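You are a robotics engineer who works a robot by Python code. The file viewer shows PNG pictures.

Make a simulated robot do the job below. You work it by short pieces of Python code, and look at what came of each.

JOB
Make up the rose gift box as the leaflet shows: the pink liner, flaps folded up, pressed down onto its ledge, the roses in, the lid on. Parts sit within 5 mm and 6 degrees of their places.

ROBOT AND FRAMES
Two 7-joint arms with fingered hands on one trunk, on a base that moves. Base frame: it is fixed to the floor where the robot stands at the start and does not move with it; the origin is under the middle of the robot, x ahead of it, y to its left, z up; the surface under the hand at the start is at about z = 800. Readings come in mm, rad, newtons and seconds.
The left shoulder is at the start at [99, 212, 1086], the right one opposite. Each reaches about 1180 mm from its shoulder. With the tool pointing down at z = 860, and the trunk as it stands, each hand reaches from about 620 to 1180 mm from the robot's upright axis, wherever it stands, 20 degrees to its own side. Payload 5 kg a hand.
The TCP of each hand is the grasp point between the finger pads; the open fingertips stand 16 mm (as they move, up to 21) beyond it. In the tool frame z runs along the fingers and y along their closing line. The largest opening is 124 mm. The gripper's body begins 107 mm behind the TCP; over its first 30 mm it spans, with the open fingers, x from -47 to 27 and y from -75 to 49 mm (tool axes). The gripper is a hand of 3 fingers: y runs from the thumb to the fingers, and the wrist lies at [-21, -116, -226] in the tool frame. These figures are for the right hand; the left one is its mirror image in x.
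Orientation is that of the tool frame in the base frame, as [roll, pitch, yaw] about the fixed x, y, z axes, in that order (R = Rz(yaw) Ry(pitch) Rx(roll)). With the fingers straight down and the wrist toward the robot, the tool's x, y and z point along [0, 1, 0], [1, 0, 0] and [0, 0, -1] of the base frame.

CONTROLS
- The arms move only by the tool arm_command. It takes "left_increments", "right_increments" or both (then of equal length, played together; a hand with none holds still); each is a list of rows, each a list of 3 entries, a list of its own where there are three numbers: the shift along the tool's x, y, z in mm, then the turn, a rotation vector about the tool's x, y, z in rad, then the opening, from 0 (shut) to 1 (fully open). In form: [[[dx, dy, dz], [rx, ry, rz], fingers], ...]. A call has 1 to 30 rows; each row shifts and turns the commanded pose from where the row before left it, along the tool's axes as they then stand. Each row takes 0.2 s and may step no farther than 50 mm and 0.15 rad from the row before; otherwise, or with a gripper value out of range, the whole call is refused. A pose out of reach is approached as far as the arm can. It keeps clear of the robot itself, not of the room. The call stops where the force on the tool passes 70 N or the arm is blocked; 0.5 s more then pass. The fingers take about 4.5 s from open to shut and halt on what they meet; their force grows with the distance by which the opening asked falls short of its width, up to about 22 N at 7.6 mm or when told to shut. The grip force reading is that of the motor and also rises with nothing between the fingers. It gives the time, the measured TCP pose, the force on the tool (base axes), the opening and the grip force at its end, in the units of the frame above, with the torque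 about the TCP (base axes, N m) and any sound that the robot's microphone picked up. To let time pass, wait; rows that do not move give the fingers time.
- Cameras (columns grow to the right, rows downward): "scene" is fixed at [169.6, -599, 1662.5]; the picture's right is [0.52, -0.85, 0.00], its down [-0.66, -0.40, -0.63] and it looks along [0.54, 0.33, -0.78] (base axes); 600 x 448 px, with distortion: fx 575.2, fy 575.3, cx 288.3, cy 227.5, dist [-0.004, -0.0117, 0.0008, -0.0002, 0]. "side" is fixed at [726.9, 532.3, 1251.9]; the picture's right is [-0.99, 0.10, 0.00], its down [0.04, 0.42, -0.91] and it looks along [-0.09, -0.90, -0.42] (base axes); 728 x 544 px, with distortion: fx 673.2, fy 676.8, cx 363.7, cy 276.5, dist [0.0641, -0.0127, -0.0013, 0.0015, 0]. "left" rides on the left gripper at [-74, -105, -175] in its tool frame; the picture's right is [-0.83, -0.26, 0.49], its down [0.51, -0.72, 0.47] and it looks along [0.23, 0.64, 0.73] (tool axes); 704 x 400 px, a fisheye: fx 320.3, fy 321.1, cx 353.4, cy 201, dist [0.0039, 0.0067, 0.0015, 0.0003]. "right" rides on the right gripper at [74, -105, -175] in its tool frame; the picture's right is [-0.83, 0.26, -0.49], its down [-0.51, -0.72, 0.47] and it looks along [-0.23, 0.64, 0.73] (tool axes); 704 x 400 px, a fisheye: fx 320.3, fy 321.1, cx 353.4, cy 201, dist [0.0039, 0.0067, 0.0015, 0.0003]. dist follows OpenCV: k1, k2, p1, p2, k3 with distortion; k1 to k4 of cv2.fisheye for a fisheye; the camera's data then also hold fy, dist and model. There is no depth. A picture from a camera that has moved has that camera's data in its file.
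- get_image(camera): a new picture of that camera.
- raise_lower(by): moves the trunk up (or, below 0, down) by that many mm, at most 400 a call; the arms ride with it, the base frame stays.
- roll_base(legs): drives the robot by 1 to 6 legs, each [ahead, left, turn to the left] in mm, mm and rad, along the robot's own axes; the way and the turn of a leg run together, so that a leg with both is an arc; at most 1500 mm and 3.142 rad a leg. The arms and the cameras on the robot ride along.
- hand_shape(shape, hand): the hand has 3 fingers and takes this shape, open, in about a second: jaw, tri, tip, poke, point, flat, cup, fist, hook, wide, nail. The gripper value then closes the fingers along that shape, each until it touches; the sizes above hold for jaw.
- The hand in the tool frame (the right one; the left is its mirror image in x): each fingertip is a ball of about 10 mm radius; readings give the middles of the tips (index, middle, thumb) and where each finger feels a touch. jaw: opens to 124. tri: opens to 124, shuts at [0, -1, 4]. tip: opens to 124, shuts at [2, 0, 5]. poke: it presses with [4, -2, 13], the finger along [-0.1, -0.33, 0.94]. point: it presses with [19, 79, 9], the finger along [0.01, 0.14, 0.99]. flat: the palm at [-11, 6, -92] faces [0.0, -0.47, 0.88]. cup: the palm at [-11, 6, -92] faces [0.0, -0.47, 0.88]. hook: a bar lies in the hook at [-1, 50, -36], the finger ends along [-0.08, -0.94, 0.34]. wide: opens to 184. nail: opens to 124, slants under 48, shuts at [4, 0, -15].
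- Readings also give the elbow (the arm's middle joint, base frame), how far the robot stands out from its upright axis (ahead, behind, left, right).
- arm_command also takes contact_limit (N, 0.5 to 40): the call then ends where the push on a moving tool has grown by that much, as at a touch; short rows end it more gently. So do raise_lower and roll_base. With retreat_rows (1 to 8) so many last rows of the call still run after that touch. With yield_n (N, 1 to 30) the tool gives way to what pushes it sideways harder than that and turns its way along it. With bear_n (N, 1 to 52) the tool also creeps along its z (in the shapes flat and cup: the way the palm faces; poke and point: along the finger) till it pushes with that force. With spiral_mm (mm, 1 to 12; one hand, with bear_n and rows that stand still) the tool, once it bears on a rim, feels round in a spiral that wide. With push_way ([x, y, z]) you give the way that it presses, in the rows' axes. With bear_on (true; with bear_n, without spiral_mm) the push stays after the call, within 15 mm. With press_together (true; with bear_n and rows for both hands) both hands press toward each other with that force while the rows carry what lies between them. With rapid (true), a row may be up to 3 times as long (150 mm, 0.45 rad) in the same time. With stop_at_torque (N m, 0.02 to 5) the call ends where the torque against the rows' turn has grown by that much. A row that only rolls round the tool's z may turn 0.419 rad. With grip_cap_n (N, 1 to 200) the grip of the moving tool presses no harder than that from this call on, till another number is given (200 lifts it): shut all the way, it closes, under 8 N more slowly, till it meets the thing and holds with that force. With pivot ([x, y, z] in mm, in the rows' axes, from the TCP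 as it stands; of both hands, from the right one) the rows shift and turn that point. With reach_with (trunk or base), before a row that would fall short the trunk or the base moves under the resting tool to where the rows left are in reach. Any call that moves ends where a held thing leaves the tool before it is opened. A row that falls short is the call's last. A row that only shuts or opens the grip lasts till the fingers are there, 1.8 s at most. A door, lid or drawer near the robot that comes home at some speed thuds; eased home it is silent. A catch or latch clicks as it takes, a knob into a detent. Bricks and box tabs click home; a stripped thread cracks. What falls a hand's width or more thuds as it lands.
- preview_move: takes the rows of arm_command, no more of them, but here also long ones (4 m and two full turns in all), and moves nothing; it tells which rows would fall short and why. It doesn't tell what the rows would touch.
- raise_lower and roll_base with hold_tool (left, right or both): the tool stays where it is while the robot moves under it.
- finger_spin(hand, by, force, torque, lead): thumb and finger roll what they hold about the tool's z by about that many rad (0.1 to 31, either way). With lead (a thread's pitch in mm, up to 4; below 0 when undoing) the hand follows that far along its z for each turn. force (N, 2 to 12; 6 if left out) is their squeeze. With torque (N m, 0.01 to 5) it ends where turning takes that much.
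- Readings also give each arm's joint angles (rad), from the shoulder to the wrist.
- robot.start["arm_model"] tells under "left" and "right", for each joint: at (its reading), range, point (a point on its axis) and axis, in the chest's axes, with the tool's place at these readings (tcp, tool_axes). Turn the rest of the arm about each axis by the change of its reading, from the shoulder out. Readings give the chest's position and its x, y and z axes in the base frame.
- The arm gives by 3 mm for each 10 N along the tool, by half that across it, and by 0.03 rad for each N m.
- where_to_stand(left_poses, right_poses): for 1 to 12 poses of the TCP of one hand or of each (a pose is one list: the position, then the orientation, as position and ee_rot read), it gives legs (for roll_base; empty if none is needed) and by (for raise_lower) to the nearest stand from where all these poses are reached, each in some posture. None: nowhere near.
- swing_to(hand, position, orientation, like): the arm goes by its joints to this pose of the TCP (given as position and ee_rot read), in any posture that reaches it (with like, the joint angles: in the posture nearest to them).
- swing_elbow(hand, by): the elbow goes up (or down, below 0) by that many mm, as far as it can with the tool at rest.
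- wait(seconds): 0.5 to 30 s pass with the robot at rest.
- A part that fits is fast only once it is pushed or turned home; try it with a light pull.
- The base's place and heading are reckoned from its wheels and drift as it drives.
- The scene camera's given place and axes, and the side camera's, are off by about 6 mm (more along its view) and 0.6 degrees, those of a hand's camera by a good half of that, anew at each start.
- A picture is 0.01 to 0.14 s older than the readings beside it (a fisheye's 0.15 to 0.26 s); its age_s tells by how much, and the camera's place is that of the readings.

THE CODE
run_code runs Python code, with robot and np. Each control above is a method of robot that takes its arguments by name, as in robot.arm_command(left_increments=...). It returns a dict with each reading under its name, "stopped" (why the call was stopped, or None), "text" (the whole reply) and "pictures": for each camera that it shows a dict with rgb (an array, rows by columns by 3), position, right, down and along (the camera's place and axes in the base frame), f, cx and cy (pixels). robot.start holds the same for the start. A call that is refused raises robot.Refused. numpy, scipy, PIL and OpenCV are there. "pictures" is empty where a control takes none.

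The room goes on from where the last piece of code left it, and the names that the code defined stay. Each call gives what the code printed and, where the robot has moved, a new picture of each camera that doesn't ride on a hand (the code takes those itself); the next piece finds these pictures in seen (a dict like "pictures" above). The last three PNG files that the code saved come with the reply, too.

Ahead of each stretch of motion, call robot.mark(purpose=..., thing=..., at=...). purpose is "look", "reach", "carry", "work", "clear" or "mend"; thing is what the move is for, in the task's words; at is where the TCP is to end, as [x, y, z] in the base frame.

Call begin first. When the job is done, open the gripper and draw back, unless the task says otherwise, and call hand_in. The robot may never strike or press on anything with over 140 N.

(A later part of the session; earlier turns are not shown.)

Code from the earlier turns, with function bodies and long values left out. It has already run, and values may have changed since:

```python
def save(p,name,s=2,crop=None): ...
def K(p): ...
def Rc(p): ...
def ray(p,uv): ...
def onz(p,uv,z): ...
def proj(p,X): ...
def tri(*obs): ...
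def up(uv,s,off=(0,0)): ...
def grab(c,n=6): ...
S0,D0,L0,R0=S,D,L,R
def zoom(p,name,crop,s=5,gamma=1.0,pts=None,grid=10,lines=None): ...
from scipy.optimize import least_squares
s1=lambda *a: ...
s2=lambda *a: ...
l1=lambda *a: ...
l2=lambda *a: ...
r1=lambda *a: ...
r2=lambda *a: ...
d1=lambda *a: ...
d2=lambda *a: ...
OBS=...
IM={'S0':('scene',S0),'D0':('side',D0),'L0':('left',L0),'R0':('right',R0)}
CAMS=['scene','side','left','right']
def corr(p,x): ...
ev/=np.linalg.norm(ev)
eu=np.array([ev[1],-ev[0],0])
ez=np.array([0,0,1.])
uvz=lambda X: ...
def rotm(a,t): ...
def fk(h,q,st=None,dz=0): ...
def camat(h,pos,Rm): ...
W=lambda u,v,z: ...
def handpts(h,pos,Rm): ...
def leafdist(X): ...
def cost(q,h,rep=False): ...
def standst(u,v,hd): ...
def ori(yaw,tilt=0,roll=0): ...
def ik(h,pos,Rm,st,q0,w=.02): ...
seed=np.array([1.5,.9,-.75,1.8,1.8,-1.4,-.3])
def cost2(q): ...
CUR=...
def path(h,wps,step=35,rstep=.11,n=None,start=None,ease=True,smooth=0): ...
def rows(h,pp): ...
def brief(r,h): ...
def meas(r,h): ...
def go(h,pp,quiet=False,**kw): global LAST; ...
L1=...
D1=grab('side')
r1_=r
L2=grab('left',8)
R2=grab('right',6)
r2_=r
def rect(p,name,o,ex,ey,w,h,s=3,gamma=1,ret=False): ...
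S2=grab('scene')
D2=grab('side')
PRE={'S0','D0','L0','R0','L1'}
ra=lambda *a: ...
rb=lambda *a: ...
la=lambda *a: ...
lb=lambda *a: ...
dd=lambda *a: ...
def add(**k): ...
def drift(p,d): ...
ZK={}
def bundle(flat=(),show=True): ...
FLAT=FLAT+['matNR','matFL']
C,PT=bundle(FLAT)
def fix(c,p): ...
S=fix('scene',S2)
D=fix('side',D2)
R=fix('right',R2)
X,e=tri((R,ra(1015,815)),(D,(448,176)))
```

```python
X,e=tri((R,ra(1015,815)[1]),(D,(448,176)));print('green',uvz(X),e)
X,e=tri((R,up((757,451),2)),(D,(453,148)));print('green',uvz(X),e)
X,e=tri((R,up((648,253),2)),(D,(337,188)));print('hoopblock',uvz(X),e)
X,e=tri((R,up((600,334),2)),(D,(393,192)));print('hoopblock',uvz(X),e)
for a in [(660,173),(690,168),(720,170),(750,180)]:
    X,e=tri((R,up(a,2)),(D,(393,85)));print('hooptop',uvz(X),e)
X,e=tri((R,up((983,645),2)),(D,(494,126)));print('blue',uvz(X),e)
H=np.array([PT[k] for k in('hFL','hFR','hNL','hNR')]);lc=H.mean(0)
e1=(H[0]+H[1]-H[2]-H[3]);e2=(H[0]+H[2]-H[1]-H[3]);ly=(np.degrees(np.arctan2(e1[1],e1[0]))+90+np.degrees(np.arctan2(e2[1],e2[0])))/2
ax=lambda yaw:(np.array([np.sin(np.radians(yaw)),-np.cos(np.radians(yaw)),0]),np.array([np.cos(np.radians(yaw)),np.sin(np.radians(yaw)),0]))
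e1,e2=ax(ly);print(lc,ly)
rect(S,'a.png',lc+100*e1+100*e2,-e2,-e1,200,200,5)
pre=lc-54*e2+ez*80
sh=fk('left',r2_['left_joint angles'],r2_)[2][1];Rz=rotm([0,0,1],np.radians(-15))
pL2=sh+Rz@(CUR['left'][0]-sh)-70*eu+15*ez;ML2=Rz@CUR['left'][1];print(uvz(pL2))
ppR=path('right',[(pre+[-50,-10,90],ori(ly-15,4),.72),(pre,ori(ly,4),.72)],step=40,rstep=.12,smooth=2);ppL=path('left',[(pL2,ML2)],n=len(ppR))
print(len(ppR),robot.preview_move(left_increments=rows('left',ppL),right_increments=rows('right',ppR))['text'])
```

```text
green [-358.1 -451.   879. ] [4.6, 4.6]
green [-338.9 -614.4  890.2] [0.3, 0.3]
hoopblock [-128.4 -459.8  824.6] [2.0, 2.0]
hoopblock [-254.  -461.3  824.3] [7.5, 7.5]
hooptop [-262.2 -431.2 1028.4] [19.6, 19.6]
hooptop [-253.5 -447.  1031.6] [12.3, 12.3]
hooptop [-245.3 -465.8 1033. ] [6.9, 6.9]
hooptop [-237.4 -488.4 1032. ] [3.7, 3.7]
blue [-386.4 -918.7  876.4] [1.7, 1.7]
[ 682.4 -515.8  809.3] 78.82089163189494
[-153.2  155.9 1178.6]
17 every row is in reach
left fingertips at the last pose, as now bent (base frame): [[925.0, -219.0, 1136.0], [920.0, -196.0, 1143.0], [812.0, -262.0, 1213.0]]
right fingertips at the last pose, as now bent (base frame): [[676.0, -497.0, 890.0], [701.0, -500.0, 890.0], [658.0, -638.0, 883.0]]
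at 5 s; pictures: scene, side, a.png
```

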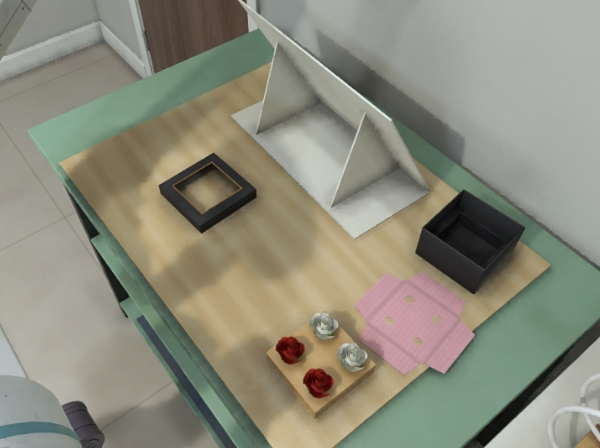

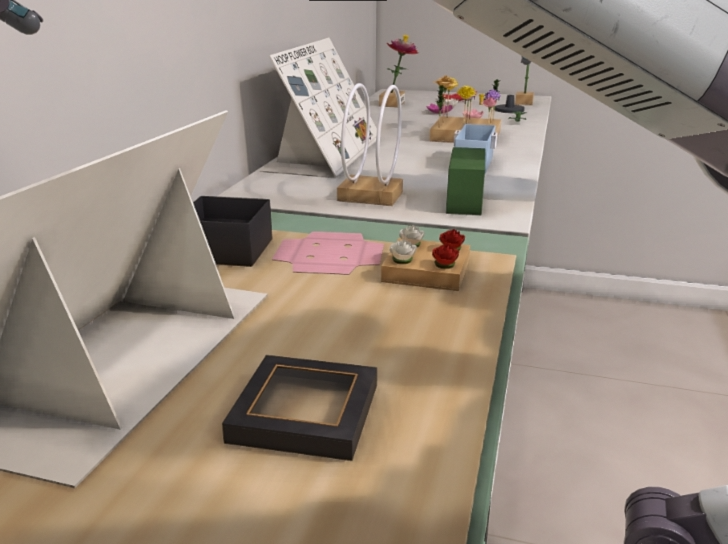

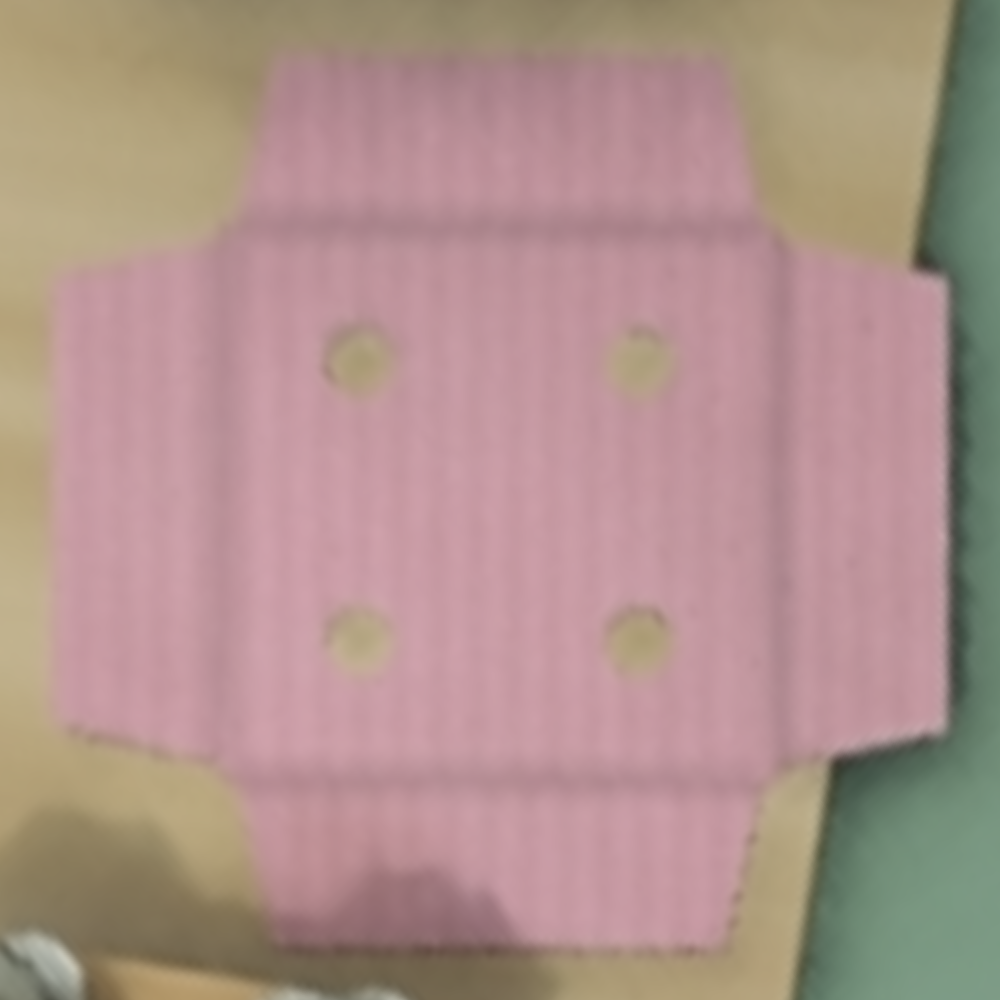

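```python
def ring(v,n=720):
    t=np.linspace(0,2*np.pi,n)[:,None];d=np.cos(v[4])*ev+np.sin(v[4])*eu
    return W(*v[:3])+v[3]*(np.cos(t)*d+np.sin(t)*ez)
def fitring(ob,v0):
    f=lambda v:np.concatenate([np.min(np.linalg.norm(proj(p,ring(v,3000))[None]-np.array(u)[:,None],axis=2),1) for p,u in ob])
    s=least_squares(f,v0,x_scale=[1,1,1,1,.01],diff_step=1e-3);print(s.x.round(2).tolist(),s.fun);return s.x
h1=fitring([(R,[up(a,2) for a in [(612,240),(625,200),(660,173),(720,170),(780,197),(815,240),(640,305),(700,342)]]),(D,[(393,86),(401,110),(395,162),(378,150),(383,105)])],[-230,-505,930,100,0.1])
h2=fitring([(R,[up(a,2) for a in [(720,130),(642,172),(665,268),(740,300),(830,215),(790,157)]]),(D,[(360,85),(369,115),(343,130),(350,177)])],[-170,-505,930,100,0.1])
HO=np.r_[ring(h1,90),ring(h2,90)]
zoom(R,'a.png',(280,40,450,210),5,pts=HO);zoom(D,'b.png',(300,60,500,220),5,pts=HO)
a=fk('right',r1_['right_joint angles'],r1_);D1c=corr(D1,C['side']);zoom(D1c,'c.png',(430,0,728,220),4,pts=np.r_[a[2],np.linspace(a[2][4],a[2][5],6)])
for n,(p_,M) in dict(pre=(pre,ori(ly,4)),g=(lc-54*e2+ez*12,ori(ly,4)),g0=(lc-54*e2+ez*20,ori(ly,0)),over=([843,-595,905],ori(76))).items():
    q,e,m,el=ik('right',np.array(p_,float),M,r2_,seed);pts=fk('right',q,r2_)[2]
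    seg=np.linspace(pts[5],pts[4],7);print(n,uvz(el),uvz(pts[4]),uvz(pts[5]),[round(np.linalg.norm(HO-x,axis=1).min()) for x in seg])
```

```text
[-226.48, -509.0, 933.64, 92.29, -0.02] [0.2 0.1 0.5 0.7 0.8 0.3 0.1 0.5 1.4 0.3 1.2 0.1 0.1]
[-156.2, -505.44, 932.16, 93.44, -0.02] [0.1 0.2 0.1 0.2 0.4 1.3 1.  0.3 0.5 0.2]
pre [-540.8 -553.  1015.9] [-404.3 -508.1 1041. ] [-157.1 -350.6 1106.1] [139, 120, 93, 87, 106, 139, 178]
g [-548.4 -551.8  985.4] [-409.9 -507.2  997.1] [-157.1 -350.6 1038.1] [94, 78, 49, 61, 98, 142, 186]
g0 [-543.3 -551.8 1001.1] [-406.7 -502.1 1013.9] [-160.3 -335.5 1054.8] [116, 97, 69, 70, 99, 138, 180]
over [-414.1 -409.7 1030.2] [-271.1 -393.7 1054.2] [   1.9 -294.5 1130.5] [253, 209, 169, 136, 115, 95, 86]
at 5 s; pictures: a.png, b.png, c.png
```

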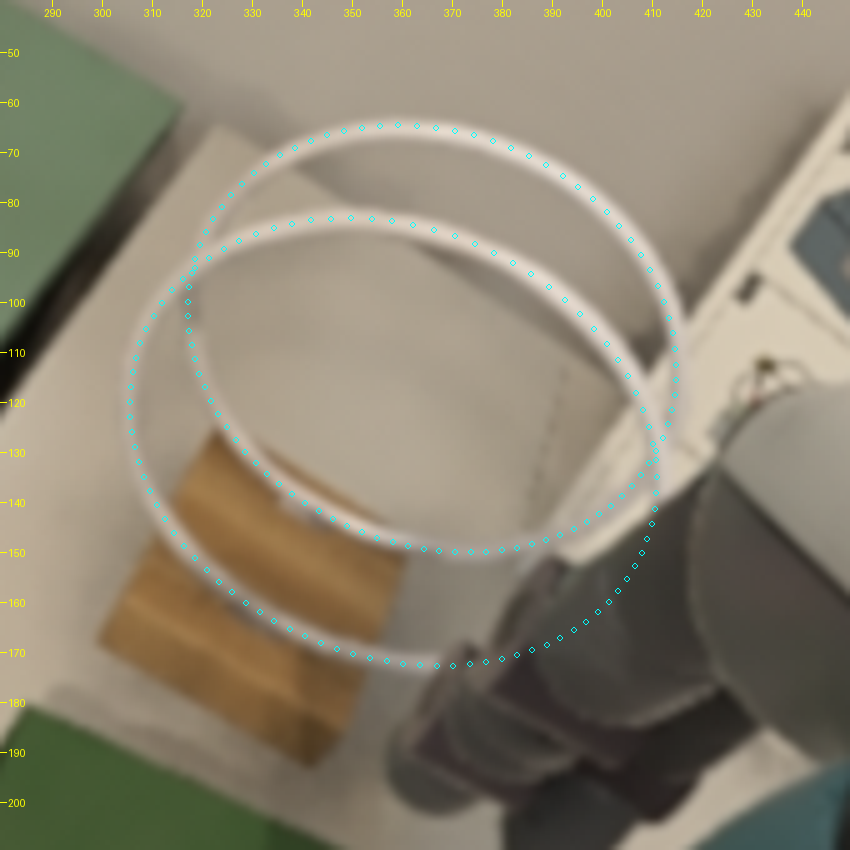

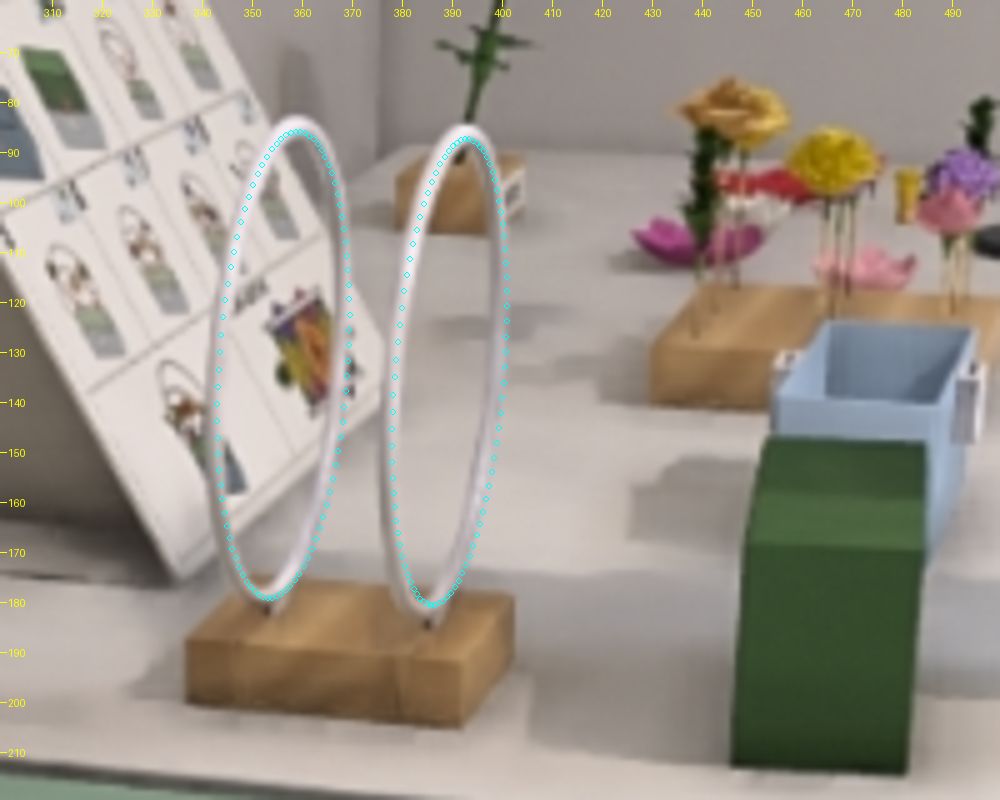

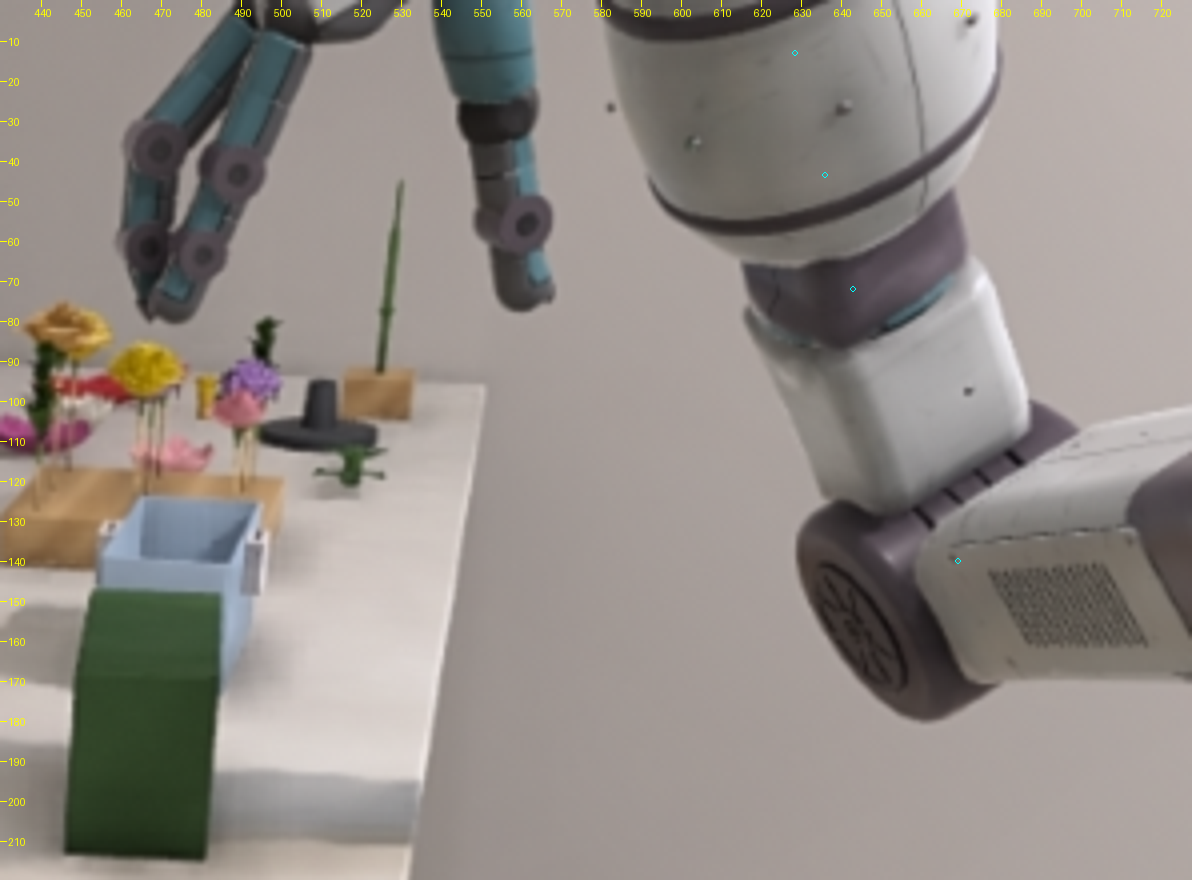

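```python
ev=(PT['baseNL']-PT['baseNR']);ev[2]=0;ev/=np.linalg.norm(ev);eu=np.array([ev[1],-ev[0],0]);O=PT['leafBR']*[1,1,0]
GB=np.array([W(u,v,892) for u in(-405,-340) for v in np.linspace(-630,-460,6)])
def clear(h,q,st):
    pos,Rm,pts=fk(h,q,st);sg=-1 if h=='left' else 1
    sp=[(pts[5],55),(pts[6],50),(pos+Rm@[74*sg,-105,-175],30),(pos+Rm@[-10*sg,-20,-120],50),(pos+Rm@[0,60,-60],30),(pos+Rm@[0,-62,-70],25)]
    sp+=[(pts[5]+(pts[4]-pts[5])*t,k) for t,k in((.15,65),(.3,80),(.5,85),(.7,85),(1,60))]+[(pts[3],80)]+[(pts[3]+(pts[2]-pts[3])*t,65) for t in(.25,.5)]
    return dict(leaf=round(min(leafdist(x)-k for x,k in sp)),hoop=round(min(np.linalg.norm(HO-x,axis=1).min()-k for x,k in sp)),green=round(min(np.linalg.norm(GB-x,axis=1).min()-k for x,k in sp)),wall=round(min(112-uvz(x)[0]-k for x,k in sp)),low=round(min(x[2]-k for x,k in sp[6:])))
bc=np.mean([PT[k] for k in('boxFL','boxFR','boxNL','boxNR')],0);by=76.6;b1,b2=ax(by)
ps=dict(g=(lc-48*e2+ez*13,ori(ly-180,-4)),rock=(lc-30*e2+ez*27,ori(ly-180,18)),pinch=(lc-55*e2+ez*26,ori(ly-180,0)),same=(bc-55*b2+ez*26,ori(by-180)),turn=(bc+55*b1+ez*26,ori(by-90)),press=(bc-ez*25,ori(by-90)))
for h,sds in dict(right=[[2.3,.7,-1.6,1.8,.8,-1.8,2.2],[2.6,.9,-2.3,1.8,1,-1.6,2.2]],left=[[2,.3,-1.3,1.3,1.5,-1.3,-.3],[2.7,.4,-2.2,1.2,1.9,-1.3,0]]).items():
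  for sd in sds:
    for n,(p_,M) in ps.items():
        q,e,m,el=ik(h,p_,M,r2_,np.array(sd),w=.003);print(h,n,round(e,1),round(m,2),np.round(q,2).tolist(),uvz(el),clear(h,q,r2_))
```

```text
right g 0.0 0.18 [2.38, 0.82, -1.87, 1.93, 1.27, -1.83, 2.45] [-482.6 -506.7 1138.7] {'leaf': 104, 'hoop': 110, 'green': 162, 'wall': 237, 'low': 993}
right rock 0.0 0.06 [2.55, 0.55, -2.17, 1.93, 1.28, -1.95, 2.65] [-427.3 -406.7 1212.5] {'leaf': 59, 'hoop': 147, 'green': 218, 'wall': 253, 'low': 971}
right pinch 0.0 0.15 [2.43, 0.8, -1.91, 1.93, 1.26, -1.86, 2.46] [-478.4 -499.2 1154.3] {'leaf': 99, 'hoop': 103, 'green': 175, 'wall': 238, 'low': 1000}
right same 0.0 0.18 [2.46, 0.5, -1.89, 1.37, 1.32, -1.82, 2.2] [-405.8 -378.4 1186.3] {'leaf': 64, 'hoop': 181, 'green': 225, 'wall': 67, 'low': 1065}
right turn 0.0 0.74 [2.22, 0.69, -1.5, 1.48, 1.17, -1.14, 0.71] [-440.  -458.7 1095.9] {'leaf': 51, 'hoop': 94, 'green': 127, 'wall': 18, 'low': 1016}
right press 0.0 0.84 [2.12, 0.79, -1.46, 1.67, 1.07, -1.15, 0.8] [-469.4 -495.3 1058.9] {'leaf': 61, 'hoop': 62, 'green': 99, 'wall': 73, 'low': 979}
right g 0.0 0.18 [2.39, 0.82, -1.87, 1.93, 1.27, -1.82, 2.45] [-482.5 -506.4 1140.2] {'leaf': 104, 'hoop': 110, 'green': 162, 'wall': 237, 'low': 993}
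right rock 0.0 0.06 [2.56, 0.55, -2.17, 1.93, 1.28, -1.95, 2.65] [-427.3 -406.1 1213.6] {'leaf': 59, 'hoop': 147, 'green': 218, 'wall': 253, 'low': 971}
right pinch 0.0 0.15 [2.43, 0.8, -1.92, 1.93, 1.26, -1.86, 2.46] [-478.4 -498.8 1155.8] {'leaf': 99, 'hoop': 103, 'green': 176, 'wall': 238, 'low': 1001}
right same 0.0 0.2 [2.48, 0.49, -1.92, 1.37, 1.34, -1.81, 2.2] [-406.4 -376.5 1192.4] {'leaf': 64, 'hoop': 185, 'green': 232, 'wall': 67, 'low': 1067}
right turn 0.0 0.62 [2.35, 0.69, -1.69, 1.48, 1.26, -1.04, 0.75] [-442.7 -457.9 1137.4] {'leaf': 51, 'hoop': 110, 'green': 168, 'wall': 18, 'low': 1051}
right press 0.0 0.75 [2.22, 0.79, -1.6, 1.67, 1.11, -1.08, 0.84] [-469.2 -496.2 1090.9] {'leaf': 61, 'hoop': 71, 'green': 129, 'wall': 73, 'low': 1000}
left g 0.0 0.55 [1.99, 0.15, -1.35, 1.48, 1.39, -1.16, -0.09] [-364.8  278.9  990.8] {'leaf': 24, 'hoop': 110, 'green': 189, 'wall': 264, 'low': 911}
left rock 0.0 0.71 [1.77, 0.31, -1.16, 1.68, 1.33, -0.91, -0.18] [-405.1  355.9  903.2] {'leaf': 52, 'hoop': 147, 'green': 218, 'wall': 276, 'low': 823}
left pinch 0.0 0.57 [1.98, 0.16, -1.33, 1.5, 1.39, -1.11, -0.09] [-365.8  287.   989.6] {'leaf': 21, 'hoop': 103, 'green': 187, 'wall': 264, 'low': 910}
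left same 0.0 0.44 [2.12, 0.03, -1.26, 0.92, 1.67, -1.22, -0.6] [-354.9  225.8 1057.8] {'leaf': -55, 'hoop': 188, 'green': 349, 'wall': 95, 'low': 978}
left turn 0.0 0.47 [2.21, 0.07, -1.47, 1.15, 0.92, -1.45, 1.24] [-353.8  242.5 1091.5] {'leaf': -28, 'hoop': 222, 'green': 367, 'wall': 18, 'low': 1011}
left press 0.0 0.52 [2.17, 0.12, -1.53, 1.34, 0.89, -1.48, 1.4] [-354.6  265.4 1070.8] {'leaf': -11, 'hoop': 183, 'green': 305, 'wall': 73, 'low': 991}
left g 0.0 0.57 [2.1, 0.16, -1.5, 1.48, 1.51, -1.04, -0.08] [-358.   286.3 1041.2] {'leaf': 19, 'hoop': 110, 'green': 189, 'wall': 264, 'low': 961}
left rock 0.0 0.77 [2.02, 0.37, -1.49, 1.68, 1.51, -0.65, -0.13] [-381.6  381.  1006. ] {'leaf': 44, 'hoop': 147, 'green': 218, 'wall': 276, 'low': 923}
left pinch 0.0 0.59 [2.12, 0.18, -1.51, 1.5, 1.53, -0.96, -0.08] [-358.4  295.6 1048.1] {'leaf': 16, 'hoop': 103, 'green': 187, 'wall': 264, 'low': 968}
left same 0.0 0.46 [2.22, 0.06, -1.48, 0.92, 1.89, -1.11, -0.62] [-354.   233.9 1097.8] {'leaf': -40, 'hoop': 188, 'green': 349, 'wall': 95, 'low': 1018}
left turn 0.0 0.46 [2.42, 0.06, -1.83, 1.15, 1.24, -1.24, 1.36] [-363.4  235.2 1181.3] {'leaf': 3, 'hoop': 222, 'green': 367, 'wall': 18, 'low': 1065}
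left press 0.0 0.49 [2.42, 0.09, -1.89, 1.34, 1.19, -1.24, 1.54] [-362.4  250.4 1176.4] {'leaf': 2, 'hoop': 183, 'green': 305, 'wall': 73, 'low': 1023}
at 5 s; pictures: none, as the robot has not moved
```

```python
mid=lc-48*e2-25*e1+ez*160
ppR=path('right',[(mid+[-120,-30,70],ori(-85),.85),(mid,ori(ly-180,-3),.82)],step=40,rstep=.12,smooth=2);ppL=path('left',[(pL2,ML2)],n=len(ppR))
t=robot.preview_move(left_increments=rows('left',ppL),right_increments=rows('right',ppR))['text'];print(len(ppR),t)
if 'every row' in t:
    robot.mark(purpose='reach',thing='pink liner',at=(lc-48*e2+ez*13).tolist())
    r=robot.arm_command(left_increments=rows('left',ppL),right_increments=rows('right',ppR));print(r['text']);LAST=r
    CUR['left']=ppL[-1];CUR['right']=ppR[-1];print(mid,clear('right',r['right_joint angles'],r))
    L3=grab('left',4);R3=grab('right',4);save(L3,'l.png');save(R3,'r.png')
```

```text
14 every row is in reach
left fingertips at the last pose, as now bent (base frame): [[924.0, -219.0, 1136.0], [920.0, -196.0, 1143.0], [811.0, -261.0, 1213.0]]
right fingertips at the last pose, as now bent (base frame): [[644.0, -629.0, 962.0], [619.0, -625.0, 961.0], [662.0, -487.0, 972.0]]
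clock: 8.2
left_position: [870.5, -237.0, 1178.1]
left_ee_rot: [-2.57, -0.342, 1.77]
left_force: [-0.3, -0.3, 0.2]
left_moment: [-0.03, 0.02, 0.0]
left_opening: 123.7
left_grasp_force: 0.0
left_shape: jaw
left_fingertips: [[-9.0, 70.9, 3.8], [15.6, 71.8, 5.3], [-0.6, -71.4, 1.7]]
left_joint angles: [2.852, 0.307, -2.011, 1.098, 2.023, -1.981, 1.216]
left_elbow: [674.6, 77.2, 1352.8]
right_position: [650.3, -558.7, 969.5]
right_ee_rot: [-3.091, 0.003, -0.198]
right_force: [0.9, 0.5, 0.3]
right_moment: [0.03, 0.0, -0.01]
right_opening: 104.3
right_grasp_force: 0.2
right_shape: jaw
right_fingertips: [[7.3, 61.5, 4.6], [-15.0, 61.1, 5.6], [-0.4, -62.4, 3.6]]
right_joint angles: [-0.208, 2.419, 0.895, 1.962, 1.616, -1.702, 2.396]
right_elbow: [279.5, -659.2, 1321.3]
left joints allow a turn about the tool's z of: [2.443, -0.349]
right joints allow a turn about the tool's z of: [0.873, -5.061]
trunk travel left (down, up): [-275.0, 289.0]
robot x, y, heading: [106.2, -44.8, -0.391]
stands out: [896.0, 297.0, 422.0, 600.0]
chest position: [183.7, -74.4, 1096.0]
chest axes: [[0.7457, -0.3071, -0.5913], [0.3805, 0.9248, -0.0003], [0.5469, -0.2247, 0.8065]]
[ 648.6 -558.   969.3] {'leaf': 120, 'hoop': 119, 'green': 212, 'wall': 260, 'low': 1148}
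at 8 s; pictures: scene, side, l.png, r.png
```

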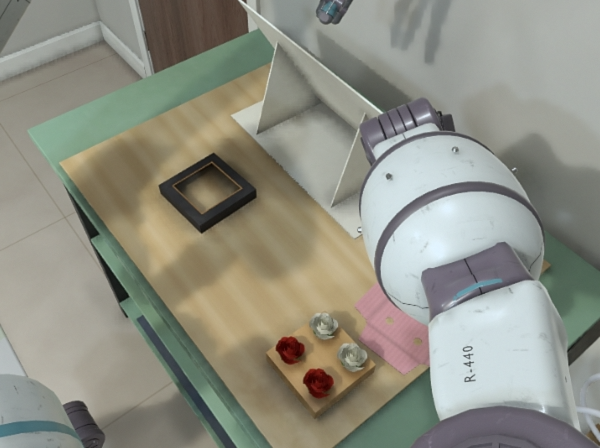

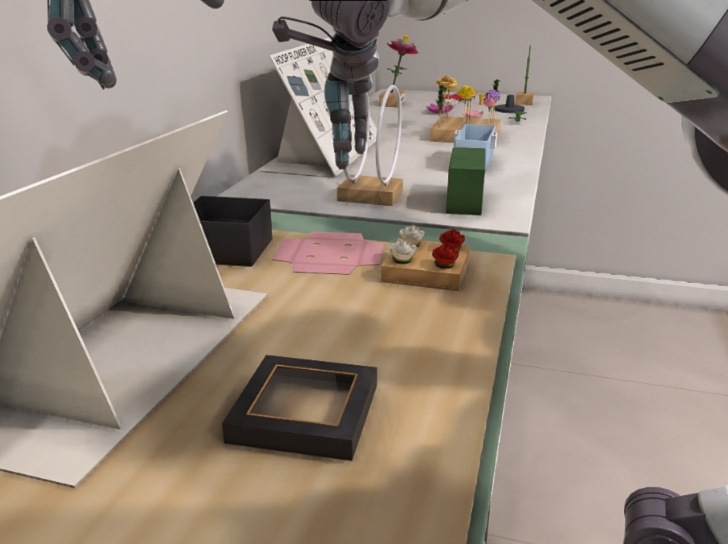

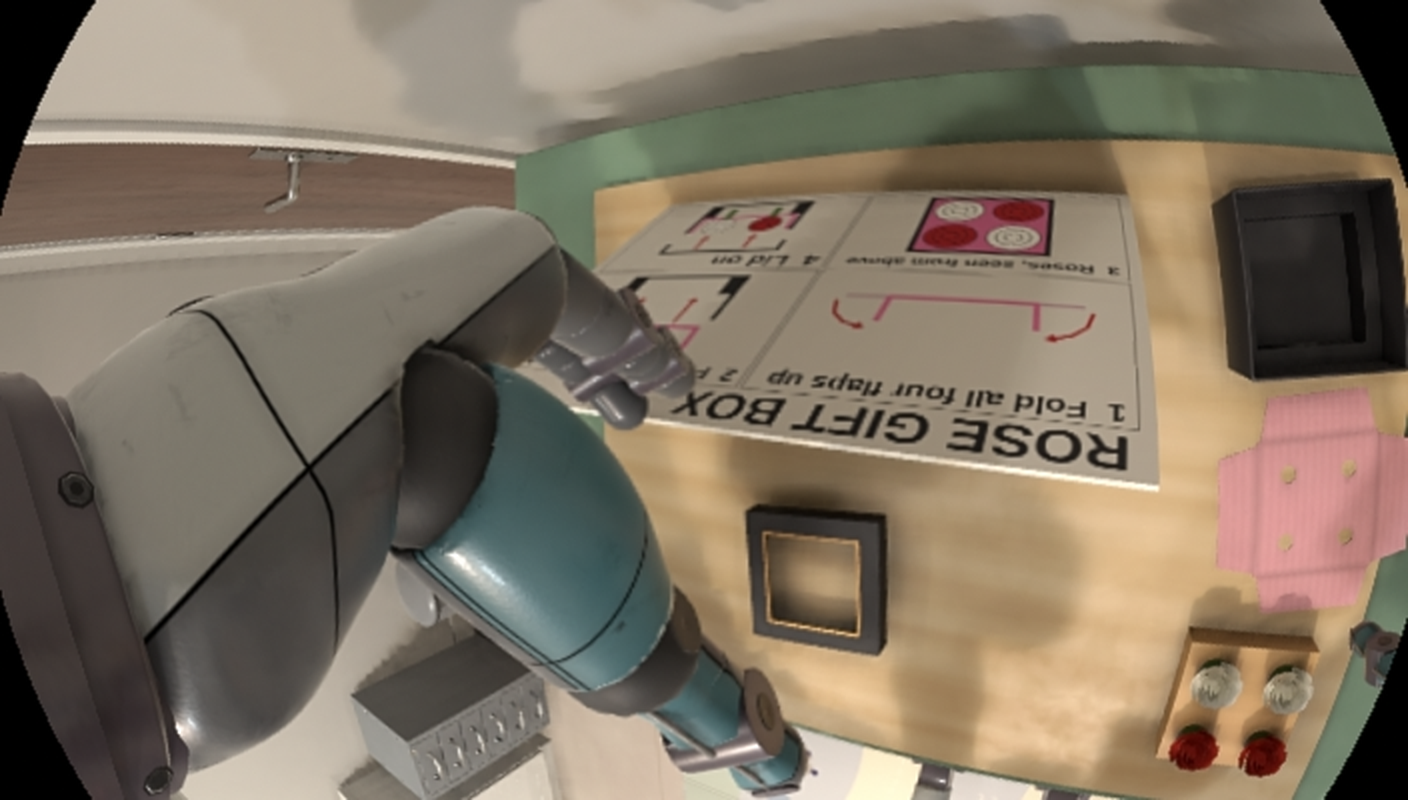

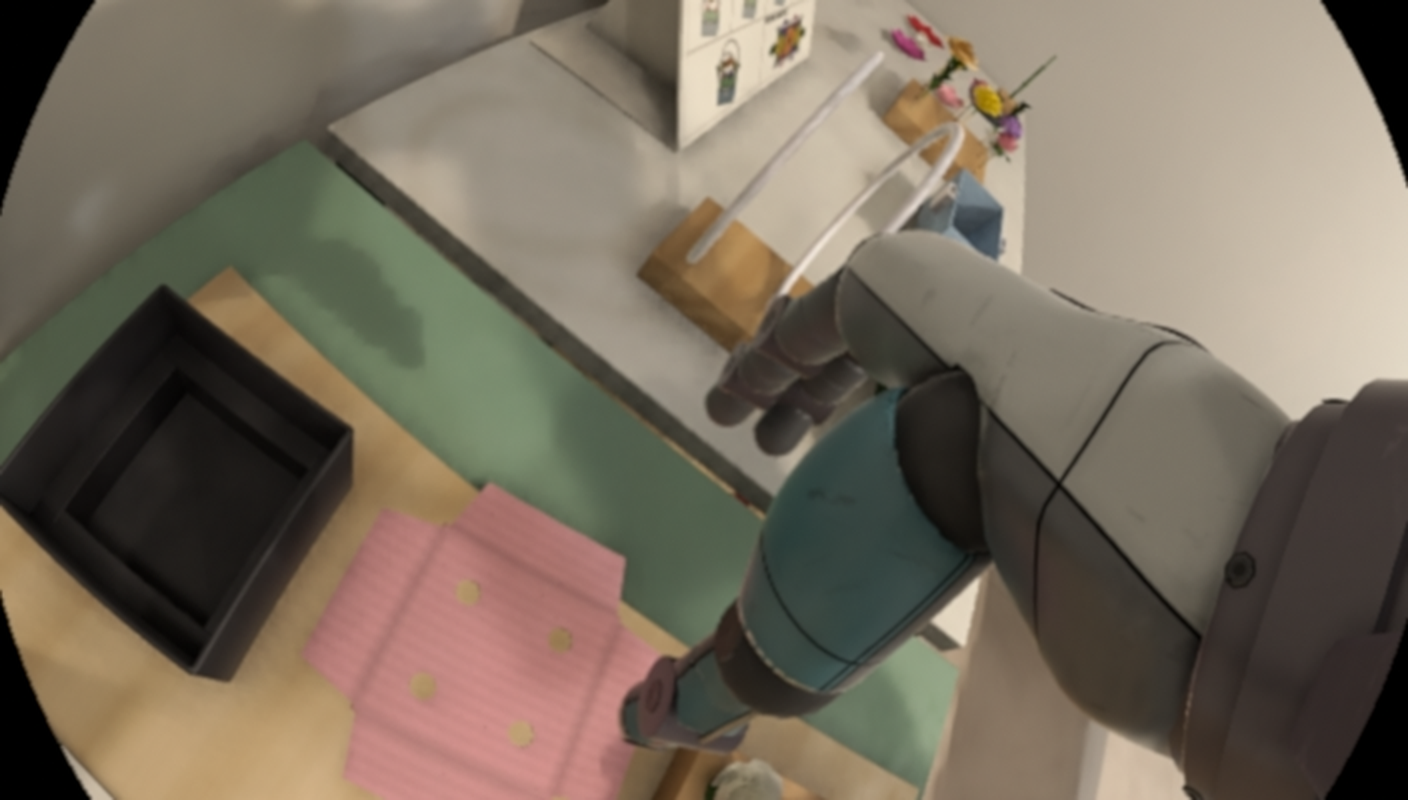

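```python
def tips(r,h='right'):
    p,M=meas(r,h);return p+np.array(r[h+'_fingertips'])@M.T
r3_=r;D3=grab('side')
allp=np.array(list(PT.values()))
zoom(fix('right',R3),'a.png',(0,50,230,360),5,0.55,pts=allp);zoom(fix('right',R3),'b.png',(140,160,430,400),5,0.7,pts=np.r_[allp,tips(r)]);zoom(fix('left',L3),'c.png',(540,70,704,400),5,0.6,pts=allp)
```

```text
at 8 s; pictures: a.png, b.png, c.png
```

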